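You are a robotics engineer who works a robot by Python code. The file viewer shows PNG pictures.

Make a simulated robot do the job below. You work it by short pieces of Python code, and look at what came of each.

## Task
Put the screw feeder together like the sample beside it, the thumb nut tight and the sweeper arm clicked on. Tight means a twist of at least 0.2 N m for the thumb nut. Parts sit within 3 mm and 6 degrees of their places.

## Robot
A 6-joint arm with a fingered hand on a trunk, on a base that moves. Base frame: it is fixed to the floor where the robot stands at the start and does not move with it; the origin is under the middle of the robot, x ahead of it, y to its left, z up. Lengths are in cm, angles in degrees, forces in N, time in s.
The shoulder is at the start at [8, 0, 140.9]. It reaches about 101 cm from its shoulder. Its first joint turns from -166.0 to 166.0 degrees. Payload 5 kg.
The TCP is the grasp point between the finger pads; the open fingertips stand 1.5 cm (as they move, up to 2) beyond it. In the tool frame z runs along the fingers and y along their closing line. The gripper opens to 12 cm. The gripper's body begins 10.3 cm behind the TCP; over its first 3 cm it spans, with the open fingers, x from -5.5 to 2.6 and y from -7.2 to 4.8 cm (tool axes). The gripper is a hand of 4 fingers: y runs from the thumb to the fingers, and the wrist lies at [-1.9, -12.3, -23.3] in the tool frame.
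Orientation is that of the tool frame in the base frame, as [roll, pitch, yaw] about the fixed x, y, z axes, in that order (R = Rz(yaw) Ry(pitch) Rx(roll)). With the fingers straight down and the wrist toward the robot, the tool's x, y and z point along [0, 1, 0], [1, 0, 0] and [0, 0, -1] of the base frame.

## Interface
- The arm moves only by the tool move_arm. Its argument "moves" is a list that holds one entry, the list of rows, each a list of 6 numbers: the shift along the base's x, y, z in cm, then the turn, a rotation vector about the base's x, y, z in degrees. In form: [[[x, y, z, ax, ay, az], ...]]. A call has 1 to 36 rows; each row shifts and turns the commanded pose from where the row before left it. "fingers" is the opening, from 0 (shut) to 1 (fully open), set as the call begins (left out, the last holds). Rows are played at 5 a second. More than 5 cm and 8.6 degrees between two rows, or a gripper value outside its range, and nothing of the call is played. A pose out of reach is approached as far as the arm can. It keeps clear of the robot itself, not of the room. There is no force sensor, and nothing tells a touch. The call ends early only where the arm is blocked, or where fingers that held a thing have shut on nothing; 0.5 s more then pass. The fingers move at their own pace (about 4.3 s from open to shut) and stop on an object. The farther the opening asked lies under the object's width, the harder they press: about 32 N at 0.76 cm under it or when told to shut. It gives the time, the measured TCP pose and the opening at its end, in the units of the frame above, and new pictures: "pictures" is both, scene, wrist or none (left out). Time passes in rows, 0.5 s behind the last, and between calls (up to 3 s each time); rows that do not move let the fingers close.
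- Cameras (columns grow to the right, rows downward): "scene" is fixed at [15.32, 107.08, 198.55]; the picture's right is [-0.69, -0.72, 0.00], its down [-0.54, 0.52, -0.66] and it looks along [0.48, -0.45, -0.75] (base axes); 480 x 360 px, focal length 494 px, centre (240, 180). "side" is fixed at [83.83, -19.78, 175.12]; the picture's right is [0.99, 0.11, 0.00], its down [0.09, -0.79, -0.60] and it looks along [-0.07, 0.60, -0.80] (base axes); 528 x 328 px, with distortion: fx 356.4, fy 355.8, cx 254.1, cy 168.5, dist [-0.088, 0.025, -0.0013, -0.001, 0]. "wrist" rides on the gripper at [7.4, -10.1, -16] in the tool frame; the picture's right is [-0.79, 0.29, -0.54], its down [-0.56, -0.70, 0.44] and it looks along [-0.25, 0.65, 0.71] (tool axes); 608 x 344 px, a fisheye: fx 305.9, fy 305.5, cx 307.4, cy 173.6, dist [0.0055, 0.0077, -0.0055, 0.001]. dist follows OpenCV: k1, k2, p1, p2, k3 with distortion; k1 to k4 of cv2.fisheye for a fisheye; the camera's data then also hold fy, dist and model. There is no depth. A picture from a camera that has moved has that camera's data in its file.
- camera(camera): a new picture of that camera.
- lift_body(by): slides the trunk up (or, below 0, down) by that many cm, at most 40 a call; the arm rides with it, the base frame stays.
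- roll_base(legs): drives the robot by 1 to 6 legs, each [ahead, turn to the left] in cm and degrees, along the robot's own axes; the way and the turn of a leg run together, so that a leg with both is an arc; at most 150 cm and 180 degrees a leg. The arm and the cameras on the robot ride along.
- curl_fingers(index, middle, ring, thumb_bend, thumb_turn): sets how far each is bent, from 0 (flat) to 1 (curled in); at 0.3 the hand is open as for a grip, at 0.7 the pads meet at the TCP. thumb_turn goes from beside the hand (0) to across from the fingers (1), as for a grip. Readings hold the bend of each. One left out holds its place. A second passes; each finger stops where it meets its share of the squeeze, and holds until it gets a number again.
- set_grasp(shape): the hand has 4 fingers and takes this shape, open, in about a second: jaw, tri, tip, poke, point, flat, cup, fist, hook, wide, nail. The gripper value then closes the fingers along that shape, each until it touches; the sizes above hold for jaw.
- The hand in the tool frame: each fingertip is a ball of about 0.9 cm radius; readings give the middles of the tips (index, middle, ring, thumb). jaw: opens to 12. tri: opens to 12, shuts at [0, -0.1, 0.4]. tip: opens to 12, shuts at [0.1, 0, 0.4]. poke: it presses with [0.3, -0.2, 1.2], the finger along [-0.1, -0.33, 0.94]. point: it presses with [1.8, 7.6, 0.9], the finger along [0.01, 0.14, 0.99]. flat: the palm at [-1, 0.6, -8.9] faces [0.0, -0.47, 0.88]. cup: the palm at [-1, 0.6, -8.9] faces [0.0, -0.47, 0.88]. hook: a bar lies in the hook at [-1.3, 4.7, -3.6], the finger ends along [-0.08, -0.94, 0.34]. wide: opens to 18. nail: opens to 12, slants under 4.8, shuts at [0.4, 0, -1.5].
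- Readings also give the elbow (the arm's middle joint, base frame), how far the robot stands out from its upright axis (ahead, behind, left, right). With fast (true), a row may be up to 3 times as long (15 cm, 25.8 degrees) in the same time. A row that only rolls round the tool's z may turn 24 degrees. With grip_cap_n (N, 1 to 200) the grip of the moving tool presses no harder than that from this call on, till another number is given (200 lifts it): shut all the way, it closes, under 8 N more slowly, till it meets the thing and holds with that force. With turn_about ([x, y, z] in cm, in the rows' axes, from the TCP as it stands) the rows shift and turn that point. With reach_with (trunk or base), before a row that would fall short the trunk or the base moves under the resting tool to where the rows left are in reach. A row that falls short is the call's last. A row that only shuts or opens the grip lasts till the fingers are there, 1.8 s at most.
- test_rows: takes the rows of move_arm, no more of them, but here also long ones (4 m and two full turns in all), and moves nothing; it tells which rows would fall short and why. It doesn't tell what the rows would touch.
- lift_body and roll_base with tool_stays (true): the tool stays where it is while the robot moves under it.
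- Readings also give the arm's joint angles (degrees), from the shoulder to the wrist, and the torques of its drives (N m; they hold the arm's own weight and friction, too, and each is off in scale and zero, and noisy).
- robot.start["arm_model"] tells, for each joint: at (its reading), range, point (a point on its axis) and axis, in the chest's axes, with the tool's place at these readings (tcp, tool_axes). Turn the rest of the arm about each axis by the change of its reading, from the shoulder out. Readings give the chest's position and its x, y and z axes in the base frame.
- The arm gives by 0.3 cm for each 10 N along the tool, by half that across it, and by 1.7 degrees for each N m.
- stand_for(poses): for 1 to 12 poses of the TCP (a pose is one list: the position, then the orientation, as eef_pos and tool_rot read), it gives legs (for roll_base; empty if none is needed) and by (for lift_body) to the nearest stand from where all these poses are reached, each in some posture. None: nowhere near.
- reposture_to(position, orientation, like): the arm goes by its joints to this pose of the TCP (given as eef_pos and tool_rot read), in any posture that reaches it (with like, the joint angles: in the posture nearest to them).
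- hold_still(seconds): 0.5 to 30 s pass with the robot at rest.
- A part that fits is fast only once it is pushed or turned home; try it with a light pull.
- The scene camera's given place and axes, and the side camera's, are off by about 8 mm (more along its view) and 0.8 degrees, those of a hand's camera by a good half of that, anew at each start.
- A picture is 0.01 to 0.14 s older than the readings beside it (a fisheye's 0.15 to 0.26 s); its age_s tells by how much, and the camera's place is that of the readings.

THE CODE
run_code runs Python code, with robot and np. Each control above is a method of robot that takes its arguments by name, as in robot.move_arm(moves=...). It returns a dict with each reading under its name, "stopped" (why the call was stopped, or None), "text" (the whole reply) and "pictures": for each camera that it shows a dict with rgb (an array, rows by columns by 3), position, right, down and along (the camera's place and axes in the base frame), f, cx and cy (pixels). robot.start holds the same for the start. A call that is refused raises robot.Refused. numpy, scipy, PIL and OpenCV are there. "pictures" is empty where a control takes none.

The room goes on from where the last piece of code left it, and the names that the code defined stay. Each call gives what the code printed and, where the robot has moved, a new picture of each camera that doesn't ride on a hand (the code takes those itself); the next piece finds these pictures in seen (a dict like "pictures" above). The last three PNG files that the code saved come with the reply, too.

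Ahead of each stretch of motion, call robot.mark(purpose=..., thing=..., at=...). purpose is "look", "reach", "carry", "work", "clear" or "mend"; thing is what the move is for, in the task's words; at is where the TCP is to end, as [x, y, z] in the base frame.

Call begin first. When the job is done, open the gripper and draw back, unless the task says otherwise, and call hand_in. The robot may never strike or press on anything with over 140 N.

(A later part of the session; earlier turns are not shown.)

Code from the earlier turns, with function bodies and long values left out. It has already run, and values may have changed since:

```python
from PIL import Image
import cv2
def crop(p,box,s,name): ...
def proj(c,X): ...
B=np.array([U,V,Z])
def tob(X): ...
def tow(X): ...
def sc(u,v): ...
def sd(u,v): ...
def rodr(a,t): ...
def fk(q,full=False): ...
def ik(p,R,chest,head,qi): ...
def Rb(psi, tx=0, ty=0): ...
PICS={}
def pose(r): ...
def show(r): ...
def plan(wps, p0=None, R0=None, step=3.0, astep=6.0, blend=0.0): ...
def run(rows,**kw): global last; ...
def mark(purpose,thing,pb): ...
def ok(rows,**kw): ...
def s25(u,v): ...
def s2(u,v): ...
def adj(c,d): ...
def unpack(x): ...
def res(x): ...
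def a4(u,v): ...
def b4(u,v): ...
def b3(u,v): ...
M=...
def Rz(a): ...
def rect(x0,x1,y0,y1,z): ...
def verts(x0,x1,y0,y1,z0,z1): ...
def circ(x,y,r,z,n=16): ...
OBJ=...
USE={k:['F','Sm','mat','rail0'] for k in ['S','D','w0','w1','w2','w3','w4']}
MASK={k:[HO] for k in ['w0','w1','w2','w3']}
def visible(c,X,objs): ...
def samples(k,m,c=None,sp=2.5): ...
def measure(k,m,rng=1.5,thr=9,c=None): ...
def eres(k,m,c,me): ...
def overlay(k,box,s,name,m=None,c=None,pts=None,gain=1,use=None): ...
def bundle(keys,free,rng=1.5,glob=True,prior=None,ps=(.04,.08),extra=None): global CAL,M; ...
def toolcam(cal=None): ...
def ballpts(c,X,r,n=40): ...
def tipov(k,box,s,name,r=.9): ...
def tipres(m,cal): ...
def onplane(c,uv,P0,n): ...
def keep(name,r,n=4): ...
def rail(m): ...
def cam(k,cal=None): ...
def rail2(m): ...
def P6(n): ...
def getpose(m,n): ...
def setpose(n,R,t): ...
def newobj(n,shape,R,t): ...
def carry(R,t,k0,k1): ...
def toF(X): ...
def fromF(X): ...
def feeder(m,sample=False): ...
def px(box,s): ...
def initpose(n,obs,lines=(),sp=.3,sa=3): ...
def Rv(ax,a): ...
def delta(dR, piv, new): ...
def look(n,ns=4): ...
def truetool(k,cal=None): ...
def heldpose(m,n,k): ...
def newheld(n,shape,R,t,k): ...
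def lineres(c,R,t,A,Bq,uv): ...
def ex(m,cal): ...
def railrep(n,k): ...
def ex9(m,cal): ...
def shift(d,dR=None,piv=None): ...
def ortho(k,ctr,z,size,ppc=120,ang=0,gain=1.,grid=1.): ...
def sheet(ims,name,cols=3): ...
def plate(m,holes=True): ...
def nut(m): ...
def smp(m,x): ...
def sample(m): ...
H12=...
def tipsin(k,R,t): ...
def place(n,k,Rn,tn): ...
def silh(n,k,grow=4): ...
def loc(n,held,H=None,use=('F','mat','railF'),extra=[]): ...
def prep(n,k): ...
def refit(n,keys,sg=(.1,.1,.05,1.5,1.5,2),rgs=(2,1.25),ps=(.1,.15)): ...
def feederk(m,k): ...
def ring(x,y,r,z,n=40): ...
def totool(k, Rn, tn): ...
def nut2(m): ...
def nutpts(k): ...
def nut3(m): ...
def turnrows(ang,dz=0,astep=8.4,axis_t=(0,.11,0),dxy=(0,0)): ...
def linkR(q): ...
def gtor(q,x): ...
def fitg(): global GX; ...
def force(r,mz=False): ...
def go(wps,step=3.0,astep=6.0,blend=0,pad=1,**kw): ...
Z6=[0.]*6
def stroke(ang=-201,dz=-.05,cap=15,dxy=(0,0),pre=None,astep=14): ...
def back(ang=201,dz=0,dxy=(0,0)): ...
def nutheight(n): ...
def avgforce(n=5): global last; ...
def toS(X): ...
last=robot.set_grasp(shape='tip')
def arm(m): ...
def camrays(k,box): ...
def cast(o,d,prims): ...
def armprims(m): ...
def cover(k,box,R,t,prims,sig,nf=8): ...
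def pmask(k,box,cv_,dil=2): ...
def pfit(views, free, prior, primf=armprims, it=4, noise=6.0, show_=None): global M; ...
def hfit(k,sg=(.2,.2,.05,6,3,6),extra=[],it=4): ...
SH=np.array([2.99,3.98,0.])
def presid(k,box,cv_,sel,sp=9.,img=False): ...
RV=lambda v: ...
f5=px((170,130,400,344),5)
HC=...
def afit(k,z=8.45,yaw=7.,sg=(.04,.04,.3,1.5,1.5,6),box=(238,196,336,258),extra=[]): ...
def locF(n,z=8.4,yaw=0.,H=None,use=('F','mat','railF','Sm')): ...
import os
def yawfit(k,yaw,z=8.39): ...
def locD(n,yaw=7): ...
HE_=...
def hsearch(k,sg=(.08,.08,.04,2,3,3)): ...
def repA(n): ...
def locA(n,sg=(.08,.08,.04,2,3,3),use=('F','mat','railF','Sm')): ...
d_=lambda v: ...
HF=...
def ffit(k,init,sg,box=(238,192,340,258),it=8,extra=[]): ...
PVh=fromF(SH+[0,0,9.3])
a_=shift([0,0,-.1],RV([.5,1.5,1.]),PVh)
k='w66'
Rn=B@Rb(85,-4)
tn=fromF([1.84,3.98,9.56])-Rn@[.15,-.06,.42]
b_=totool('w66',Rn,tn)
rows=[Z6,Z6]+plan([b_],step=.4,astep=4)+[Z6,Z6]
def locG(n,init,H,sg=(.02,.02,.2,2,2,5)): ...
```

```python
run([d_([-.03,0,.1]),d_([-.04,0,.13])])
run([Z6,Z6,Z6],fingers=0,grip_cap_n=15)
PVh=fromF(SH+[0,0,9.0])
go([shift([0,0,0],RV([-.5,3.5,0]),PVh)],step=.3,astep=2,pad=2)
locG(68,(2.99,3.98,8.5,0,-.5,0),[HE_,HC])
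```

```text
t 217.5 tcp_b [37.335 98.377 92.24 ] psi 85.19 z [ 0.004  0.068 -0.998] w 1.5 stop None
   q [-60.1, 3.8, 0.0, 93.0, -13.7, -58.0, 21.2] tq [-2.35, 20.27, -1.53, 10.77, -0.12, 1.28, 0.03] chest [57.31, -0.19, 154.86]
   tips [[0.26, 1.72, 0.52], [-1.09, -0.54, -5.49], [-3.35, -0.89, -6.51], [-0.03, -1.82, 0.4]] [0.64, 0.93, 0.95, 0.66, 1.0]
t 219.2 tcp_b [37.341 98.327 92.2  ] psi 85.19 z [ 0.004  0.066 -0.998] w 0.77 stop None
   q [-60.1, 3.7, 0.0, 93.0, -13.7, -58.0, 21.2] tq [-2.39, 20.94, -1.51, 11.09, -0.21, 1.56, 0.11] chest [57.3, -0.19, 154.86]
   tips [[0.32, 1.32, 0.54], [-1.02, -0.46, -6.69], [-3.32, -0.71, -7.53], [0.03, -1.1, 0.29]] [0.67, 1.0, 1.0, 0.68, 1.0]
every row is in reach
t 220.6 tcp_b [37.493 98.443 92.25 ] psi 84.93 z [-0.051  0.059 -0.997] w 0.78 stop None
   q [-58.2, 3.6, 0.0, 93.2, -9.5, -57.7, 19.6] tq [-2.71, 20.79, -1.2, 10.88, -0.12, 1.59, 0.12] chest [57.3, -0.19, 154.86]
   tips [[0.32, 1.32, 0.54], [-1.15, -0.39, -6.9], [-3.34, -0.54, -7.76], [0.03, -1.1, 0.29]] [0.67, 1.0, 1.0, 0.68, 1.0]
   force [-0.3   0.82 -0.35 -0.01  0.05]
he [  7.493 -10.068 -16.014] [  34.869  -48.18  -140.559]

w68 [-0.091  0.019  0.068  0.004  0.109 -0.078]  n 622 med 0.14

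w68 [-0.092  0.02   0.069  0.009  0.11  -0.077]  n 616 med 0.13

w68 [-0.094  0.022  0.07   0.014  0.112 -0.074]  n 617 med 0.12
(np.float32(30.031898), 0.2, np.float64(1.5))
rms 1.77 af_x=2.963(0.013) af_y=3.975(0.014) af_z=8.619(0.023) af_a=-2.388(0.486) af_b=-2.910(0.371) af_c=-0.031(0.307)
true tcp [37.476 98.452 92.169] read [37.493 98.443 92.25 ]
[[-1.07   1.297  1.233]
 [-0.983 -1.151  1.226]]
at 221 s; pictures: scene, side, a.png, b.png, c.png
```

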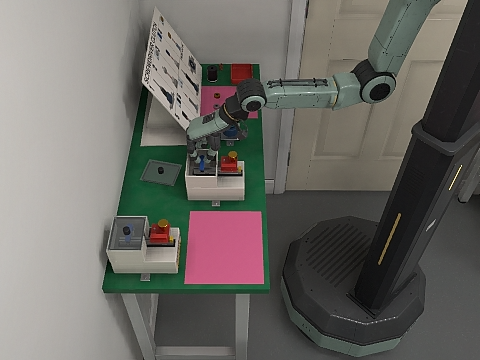

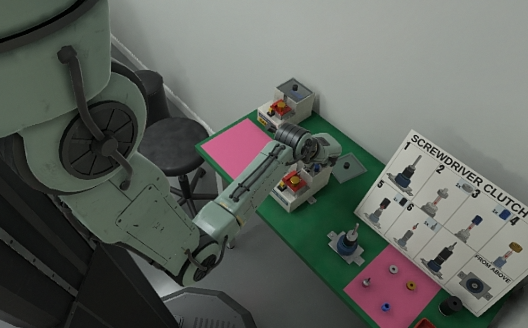

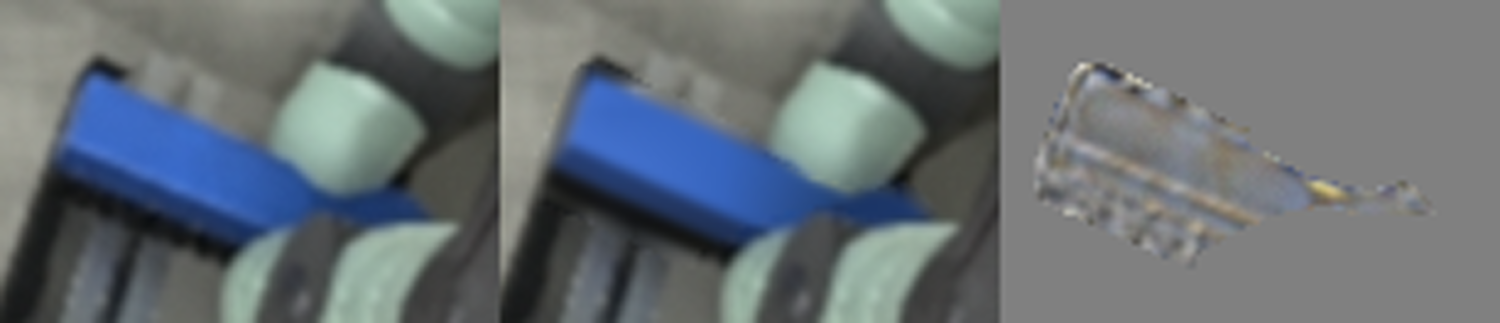

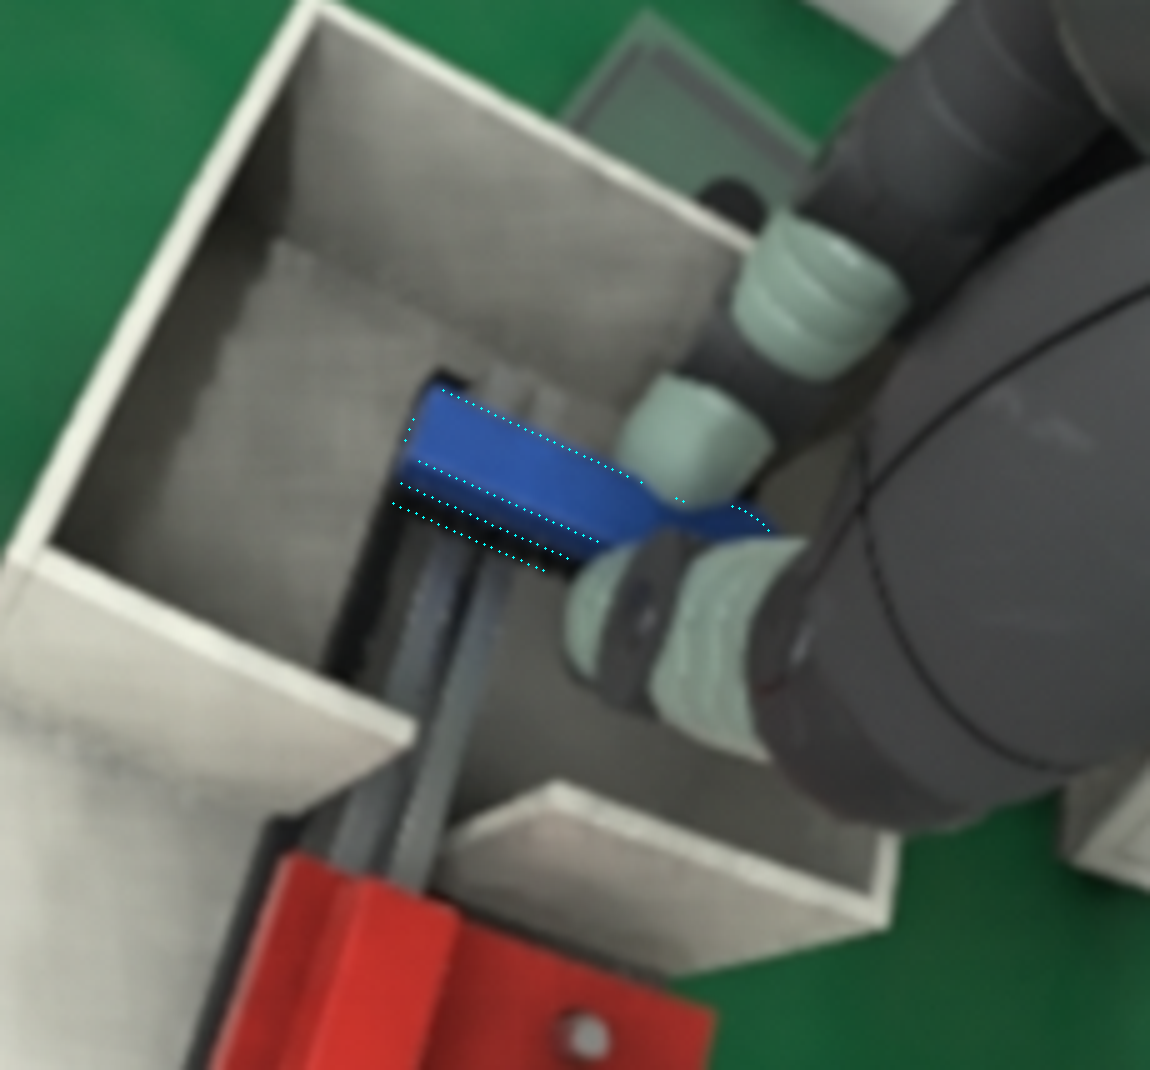

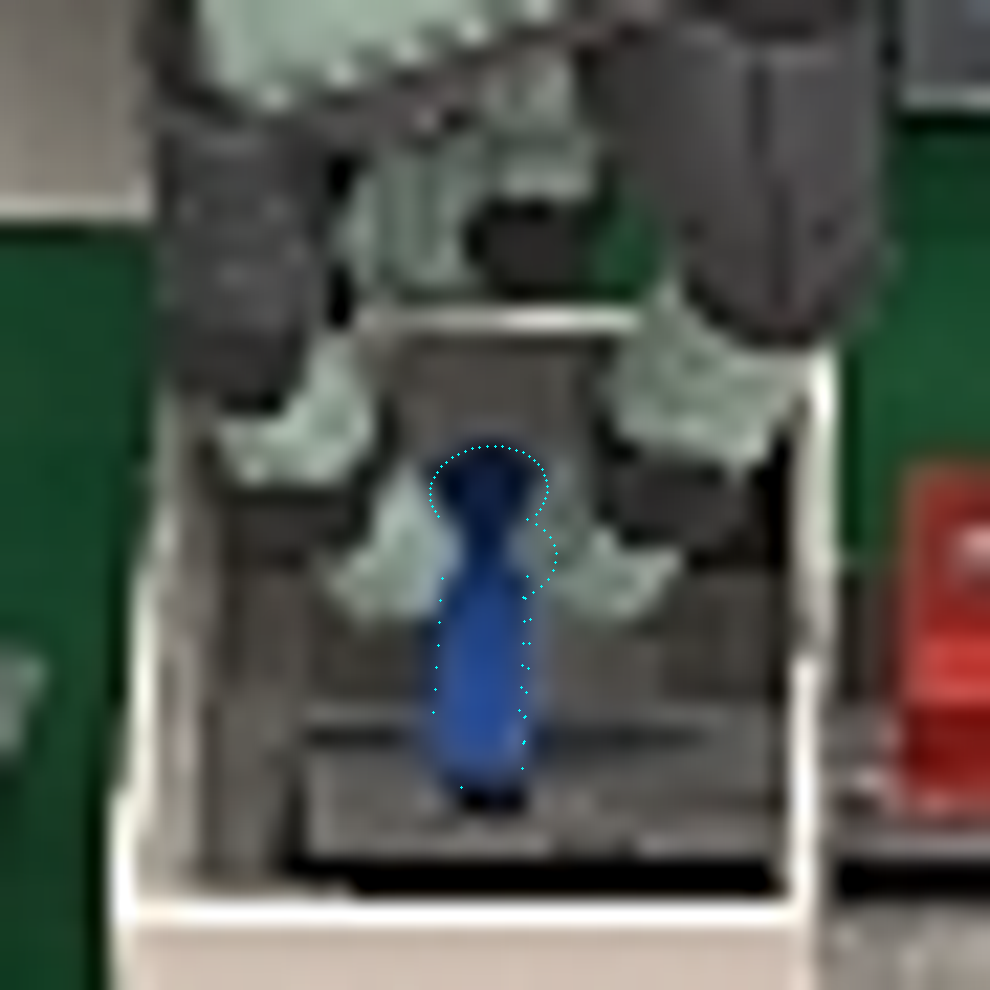

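```python
mark('work','sweeper arm',[37.48,98.45,91.95])
run([d_([0,0,-.15]),d_([0,-.01,-.25]),d_([0,-.02,-.3]),d_([0,-.02,-.25])]); print(force(last,True))
run([d_([0,.02,.3]),d_([0,.02,.3]),Z6,Z6]); print(force(last,True))
locG(69,(2.99,3.98,8.4,0,0,0),[HE_,HC])
```

```text
t 221.7 tcp_b [37.473 98.217 91.86 ] psi 84.80 z [-0.052  0.064 -0.997] w 0.81 stop None
   q [-58.2, 3.6, 0.0, 92.4, -9.6, -56.5, 19.9] tq [-2.51, 15.16, -1.41, 5.0, 0.16, 0.5, -0.07] chest [57.19, -0.28, 154.87]
   tips [[0.33, 1.3, 0.4], [-1.15, -0.39, -6.9], [-3.34, -0.54, -7.76], [0.0, -1.37, 0.31]] [0.68, 1.0, 1.0, 0.68, 1.0]
[ -1.38   4.15 -14.34   0.1    0.05]
t 222.6 tcp_b [37.524 98.294 92.12 ] psi 84.82 z [-0.05   0.062 -0.997] w 0.75 stop None
   q [-58.2, 3.6, 0.0, 92.9, -9.4, -57.2, 19.6] tq [-2.87, 19.57, -1.1, 8.96, 0.05, 1.4, 0.04] chest [57.26, -0.21, 154.86]
   tips [[0.33, 1.3, 0.4], [-1.15, -0.39, -6.9], [-3.34, -0.54, -7.76], [0.01, -1.27, 0.52]] [0.68, 1.0, 1.0, 0.69, 1.0]
[-1.09  2.72 -5.28  0.09  0.05]
he [  7.336  -9.866 -15.939] [  34.738  -48.016 -140.559]

w69 [-0.064 -0.047  0.147  0.005  0.039 -0.129]  n 613 med 0.16

w69 [-0.064 -0.048  0.147  0.013  0.042 -0.132]  n 614 med 0.14

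w69 [-0.065 -0.046  0.148  0.017  0.044 -0.13 ]  n 613 med 0.13
(np.float32(24.906202), 0, np.float64(0.0))
rms 1.85 af_x=2.976(0.012) af_y=3.982(0.014) af_z=8.341(0.022) af_a=0.247(0.461) af_b=0.018(0.446) af_c=-0.742(0.314)
true tcp [37.539 98.448 92.   ] read [37.524 98.294 92.12 ]
[[-1.102  1.299  1.367]
 [-0.984 -1.277  1.093]]
at 223 s; pictures: scene, side, a.png, b.png, c.png
```

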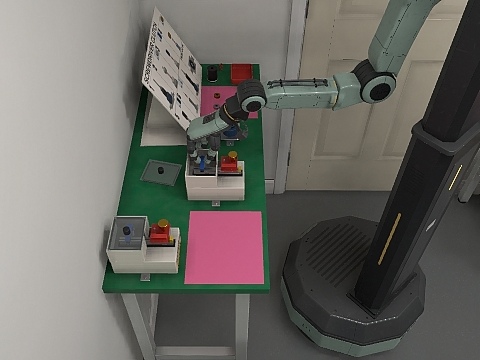

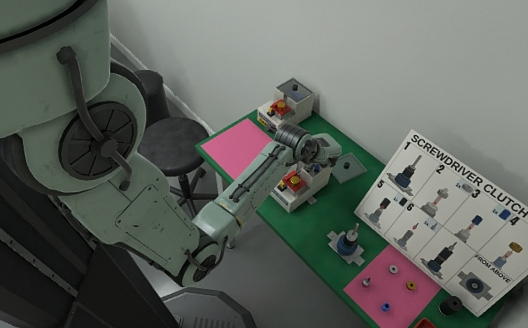

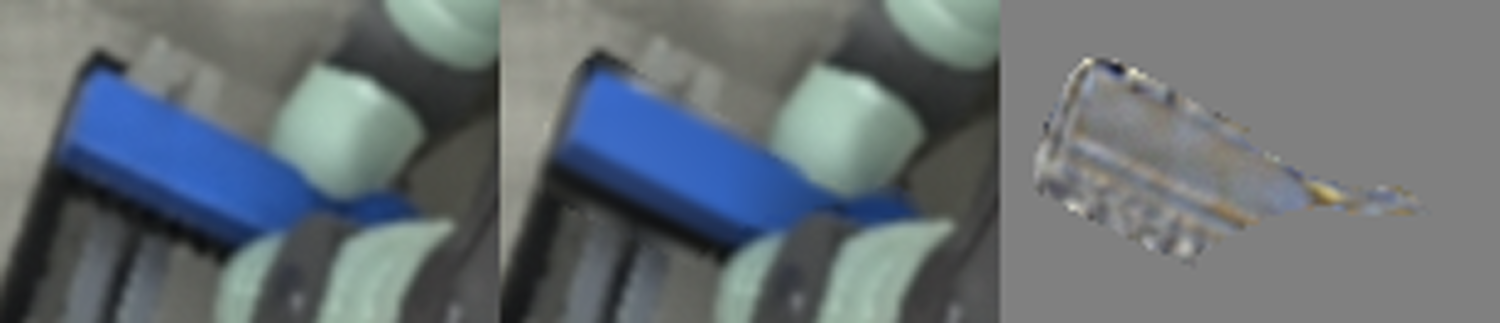

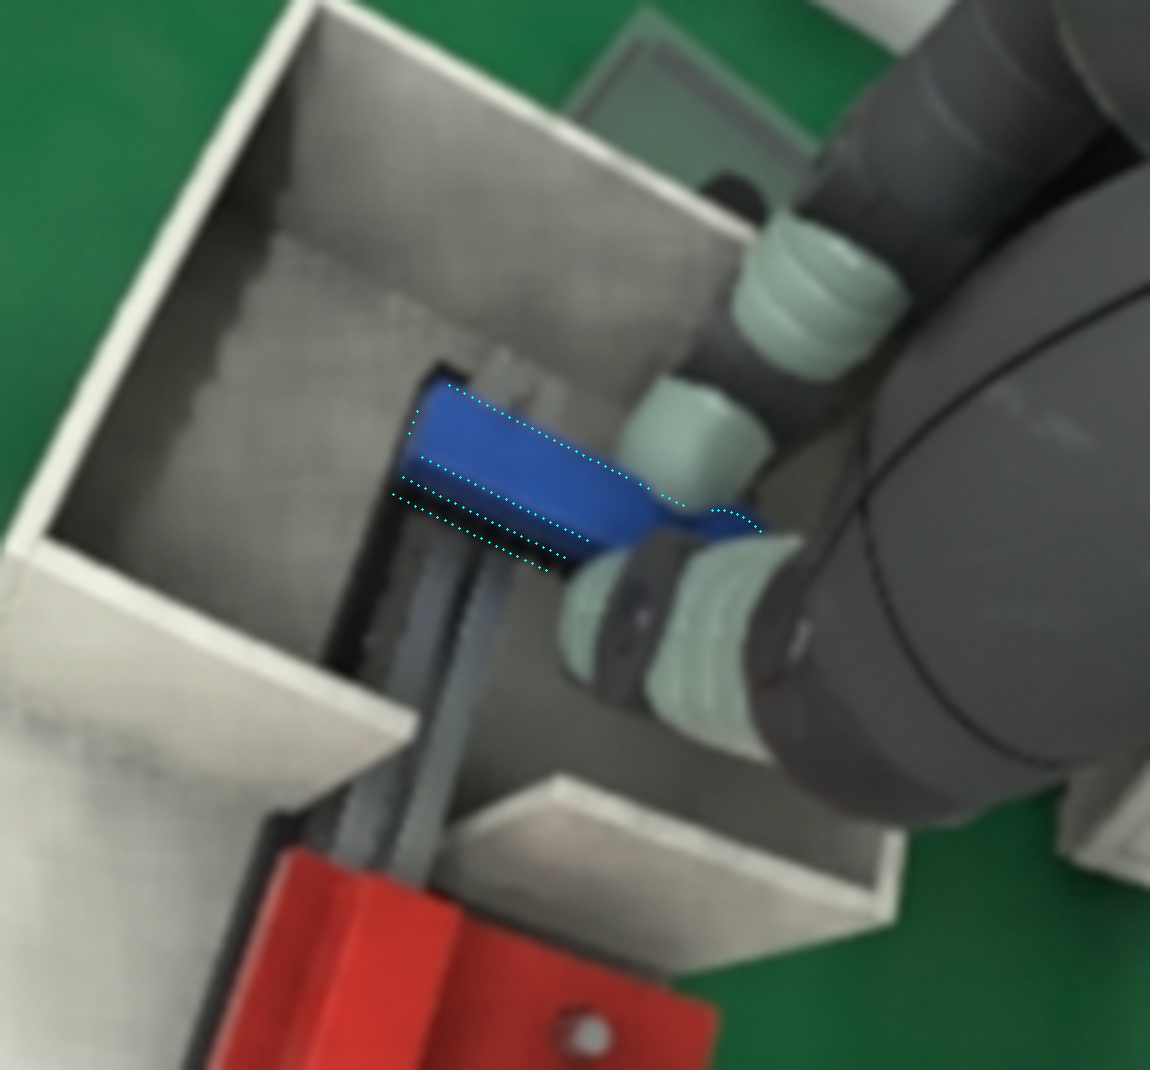

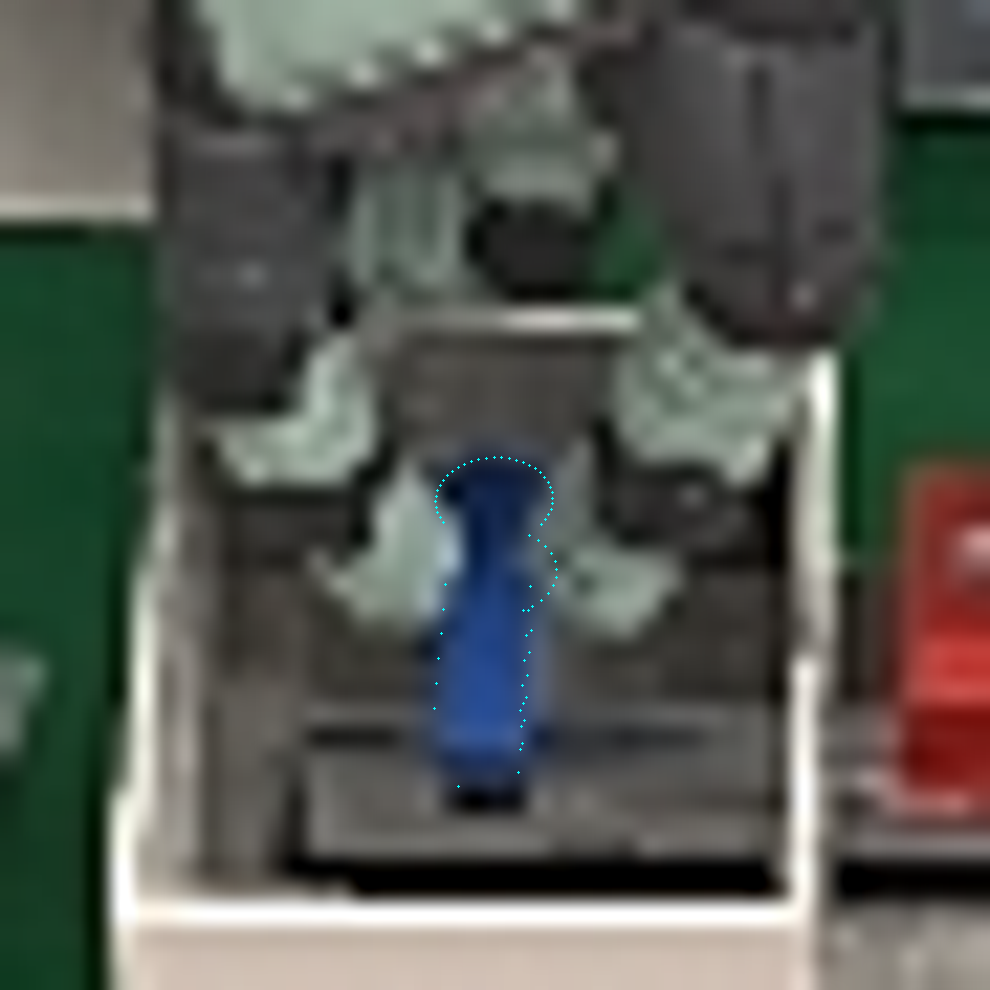

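```python
mark('work','sweeper arm',[37.5,98.45,92.1])
run([d_([0,-.01,.15]),d_([0,-.02,.2]),d_([0,-.02,.17]),Z6,Z6]); print(force(last,True))
locG(70,(2.99,3.98,8.4,0,0,0),[HE_,HC])
```

```text
t 223.7 tcp_b [37.586 98.243 92.15 ] psi 84.84 z [-0.049  0.055 -0.997] w 0.68 stop None
   q [-58.3, 3.6, 0.0, 93.3, -9.5, -57.8, 19.7] tq [-4.24, 23.03, -1.39, 12.48, 0.35, 2.04, 0.21] chest [57.24, -0.08, 154.83]
   tips [[0.34, 1.29, 0.47], [-1.15, -0.39, -6.9], [-3.34, -0.54, -7.76], [0.02, -1.12, 0.34]] [0.67, 1.0, 1.0, 0.69, 1.0]
[-2.31  0.05  3.31  0.05  0.05]
he [  7.423  -9.93  -15.954] [  34.782  -48.122 -140.62 ]

w70 [-0.099 -0.104  0.107  0.064  0.099 -0.091]  n 670 med 0.18

w70 [-0.101 -0.103  0.106  0.08   0.107 -0.092]  n 617 med 0.14

w70 [-0.102 -0.101  0.107  0.087  0.11  -0.088]  n 614 med 0.14
(np.float32(26.108154), 0, np.float64(0.0))
rms 1.83 af_x=2.981(0.014) af_y=3.948(0.015) af_z=8.357(0.025) af_a=-0.873(0.508) af_b=0.122(0.437) af_c=-0.660(0.301)
true tcp [37.52  98.414 92.091] read [37.586 98.243 92.15 ]
[[-1.14   1.267  1.388]
 [-1.002 -1.164  1.337]]
at 224 s; pictures: scene, side, a.png, b.png, c.png
```

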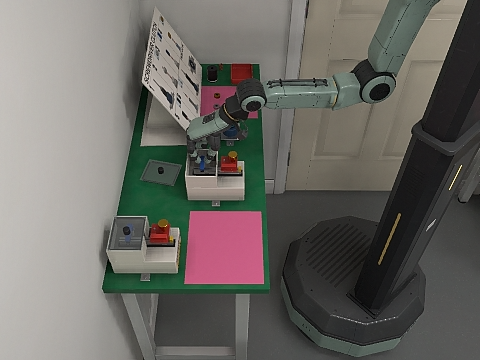

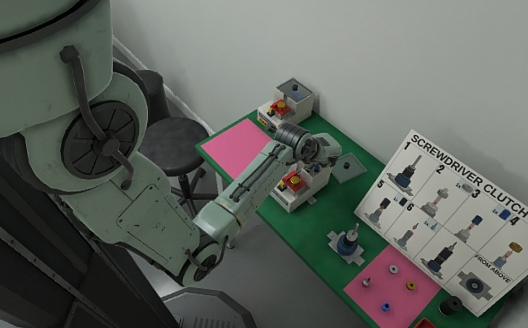

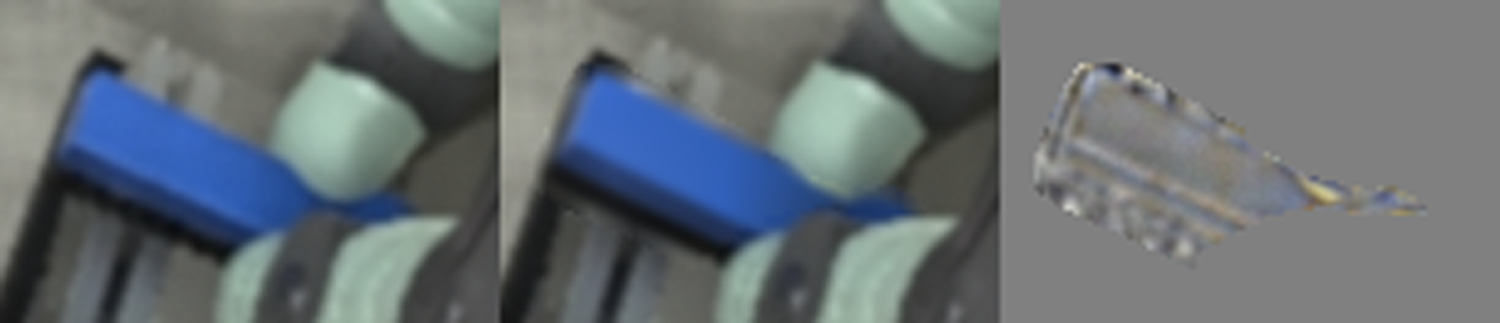

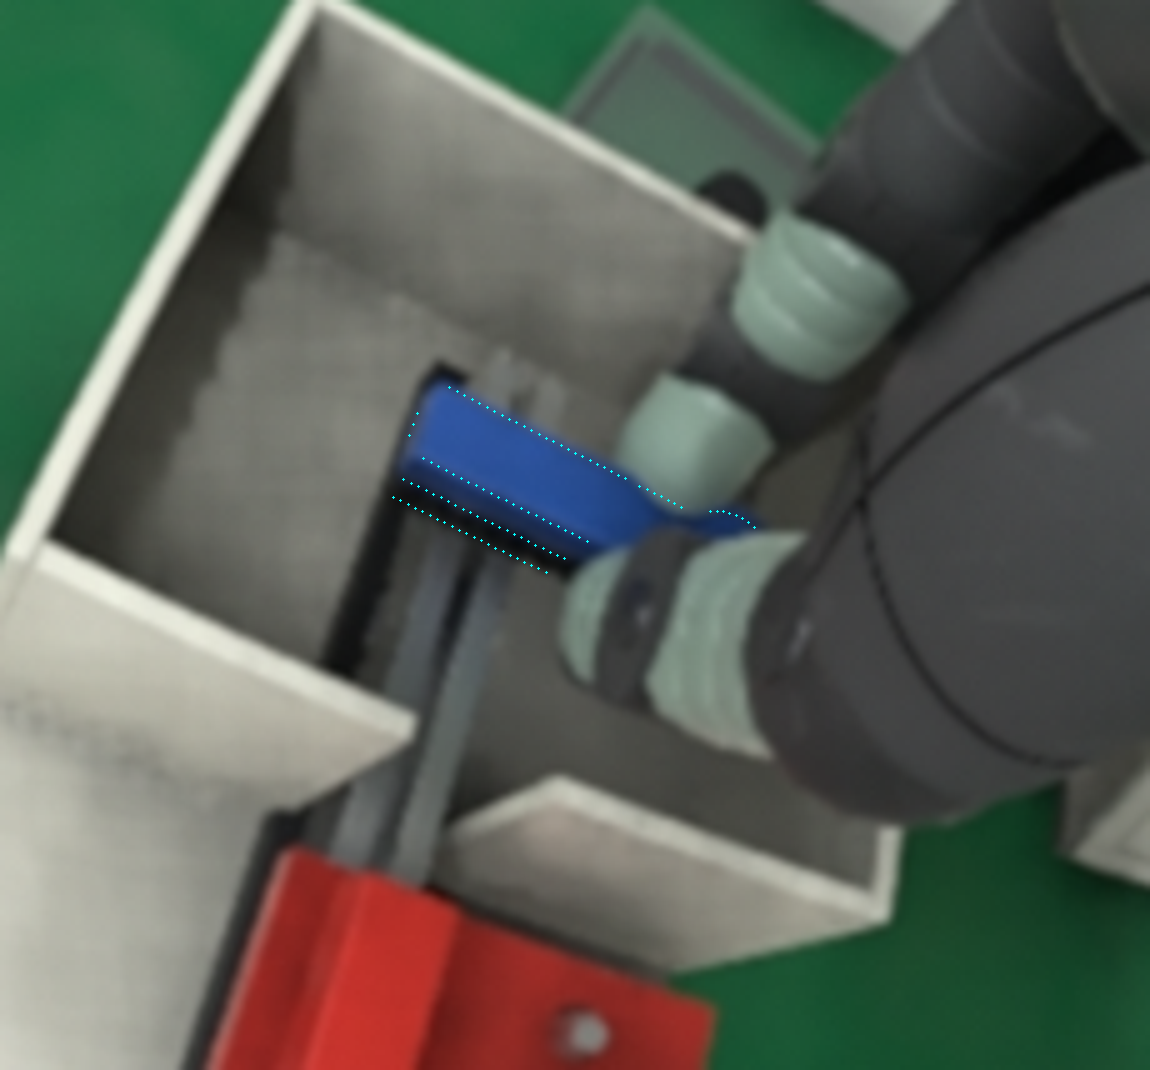

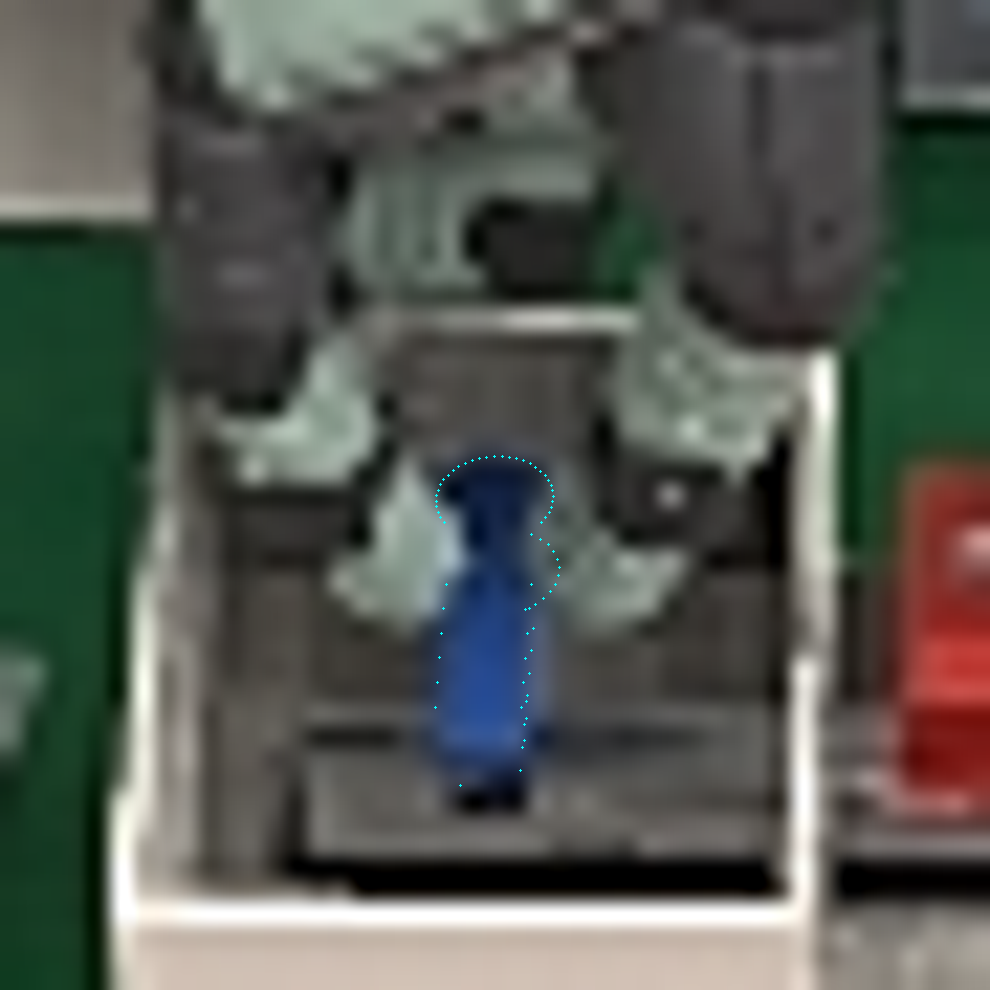

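```python
Rn=B@Rb(85); b_=totool('w70',Rn,np.array([37.6,98.6,96.5])); mark('clear','sweeper arm',b_[0])
rows=[d_([0,0,-.1]),Z6]+plan([shift([0,0,1.8]),b_],step=1.3,astep=4)+[Z6,Z6]
assert ok(rows); run(rows,fingers=0.14); print(force(last,True))
look(71); k='w71'; MASK[k]=[H12,silh('af_',k,6)]; USE[k]=['F','mat','railF','Sm','plF']
for rg in (3,2,1.25): bundle([k],[],rg,glob=False,ps=(.15,.3))
MASK[k]=[H12]; overlay(k,(100,60,460,344),4,'b.png',gain=1.3,use=['af_'])
overlay('S71',(180,135,225,180),22,'c.png',use=['af_'],gain=1.3)
```

```text
every row is in reach
t 225.8 tcp_b [37.496 98.57  96.69 ] psi 84.90 z [-0.007  0.004 -1.   ] w 1.63 stop None
   q [-59.1, 6.4, 0.0, 98.8, -10.8, -69.4, 17.9] tq [-2.33, 21.62, -1.58, 10.49, -0.08, 1.23, 0.01] chest [57.38, -0.17, 154.86]
   tips [[0.19, 1.74, 0.46], [-1.1, -0.53, -5.62], [-3.28, -0.8, -6.59], [0.03, -1.92, 0.41]] [0.64, 0.93, 0.95, 0.65, 1.0]
[-0.21 -0.21 -0.34  0.07  0.05]
he [  7.333 -10.055 -16.074] [  34.912  -48.225 -140.521]

w71 [-0.049  0.014  0.048  0.044  0.202 -0.14 ]  n 731 med 0.17

w71 [-0.052  0.     0.033  0.028  0.222 -0.154]  n 749 med 0.15

w71 [-0.066 -0.005  0.028  0.023  0.247 -0.161]  n 718 med 0.12
at 226 s; pictures: scene, side, b.png, c.png
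```

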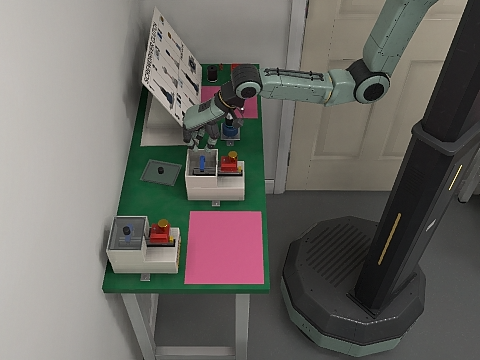

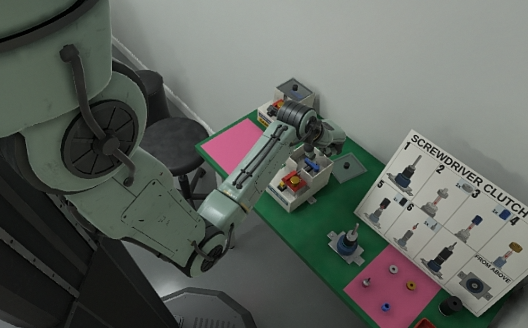

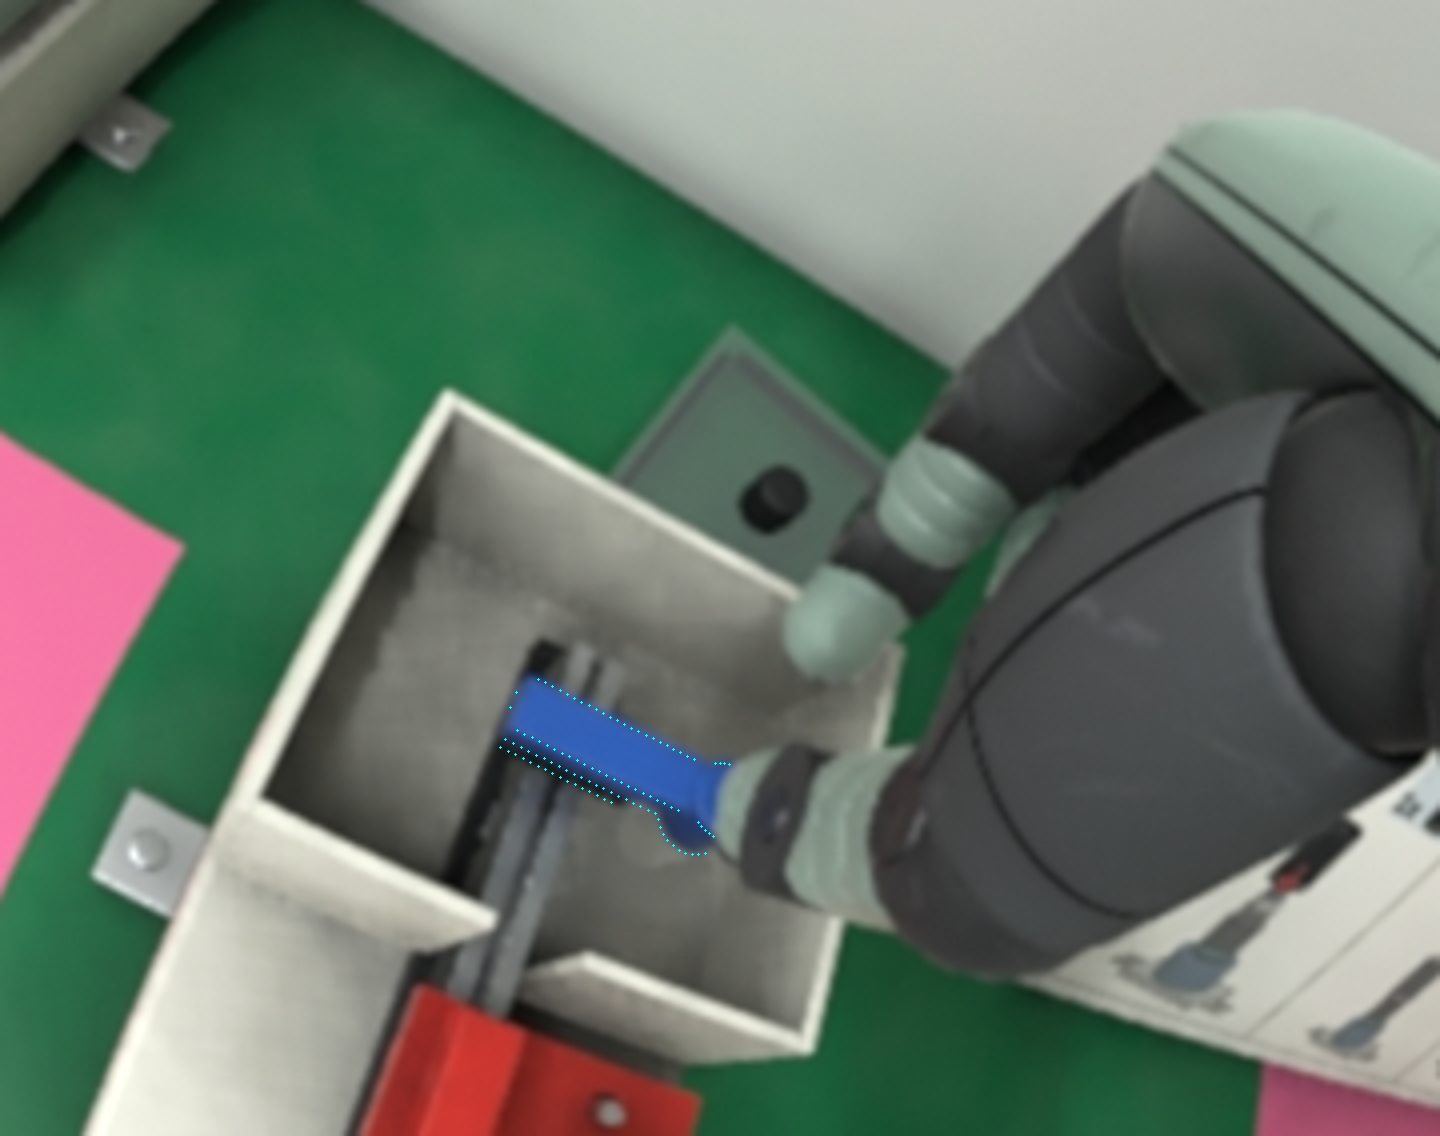

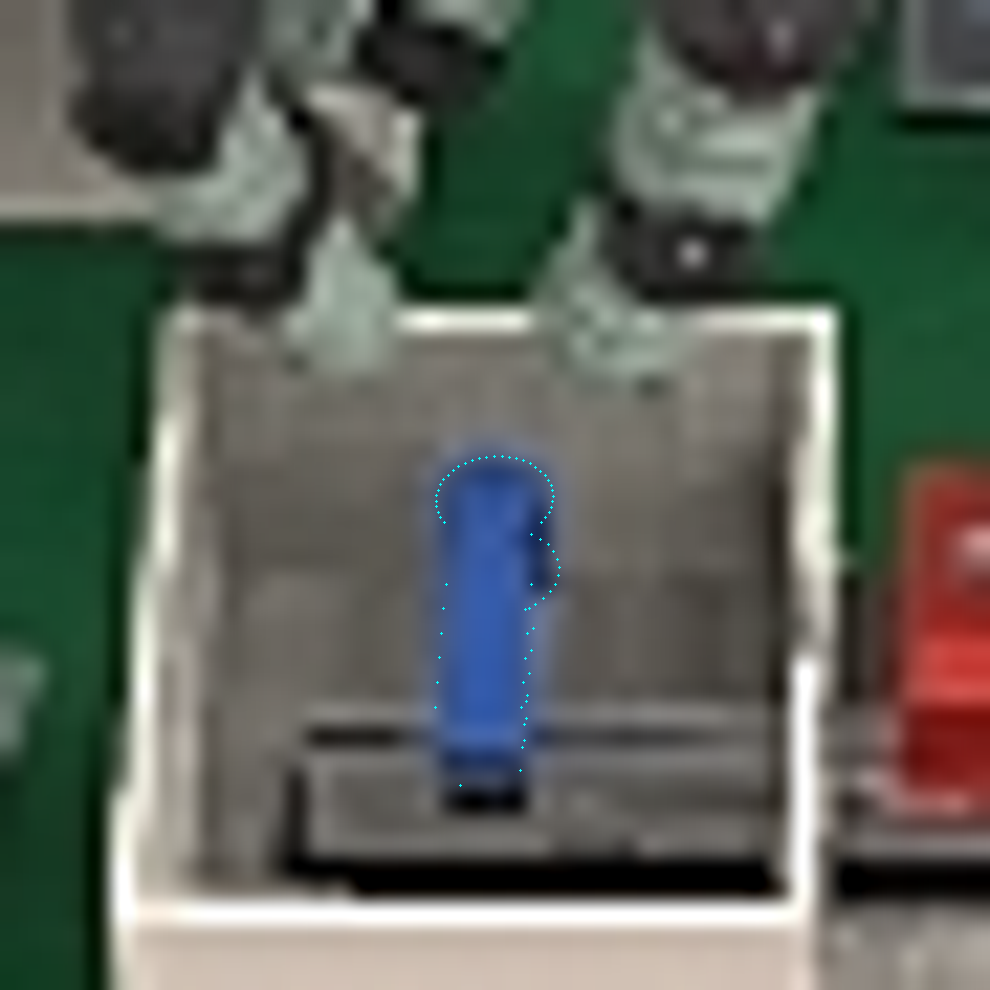

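```python
def cropat(k,X,hw,size=500,gain=1.5,use=None,pts=None):
    q=proj(cam(k),X)[0]; bx=(int(q[0])-hw,int(q[1])-hw,int(q[0])+hw,int(q[1])+hw)
    overlay(k,bx,size/2/hw+1e-9,'t.png',use=use or [],gain=gain,pts=pts); im=np.array(Image.open('t.png'))[:size,:size].copy(); os.remove('t.png'); cv2.putText(im,k,(5,20),0,.7,(255,255,0),2); return im
L0=np.array([40.6,111.9,82.6])
sheet([cropat(k,L0,hw) for k,hw in (('w1',55),('w2',55),('w3',65),('w60',60),('S43',28),('D43',28))],'a.png')
crop(np.clip(PICS['w12']['f32']*1.3,0,255).astype(np.uint8),(0,0,220,230),5,'b.png')
crop(np.clip(PICS['w13']['f32']*1.3,0,255).astype(np.uint8),(0,0,220,180),5,'c.png')
```

```text
at 226 s; pictures: a.png, b.png, c.png
```

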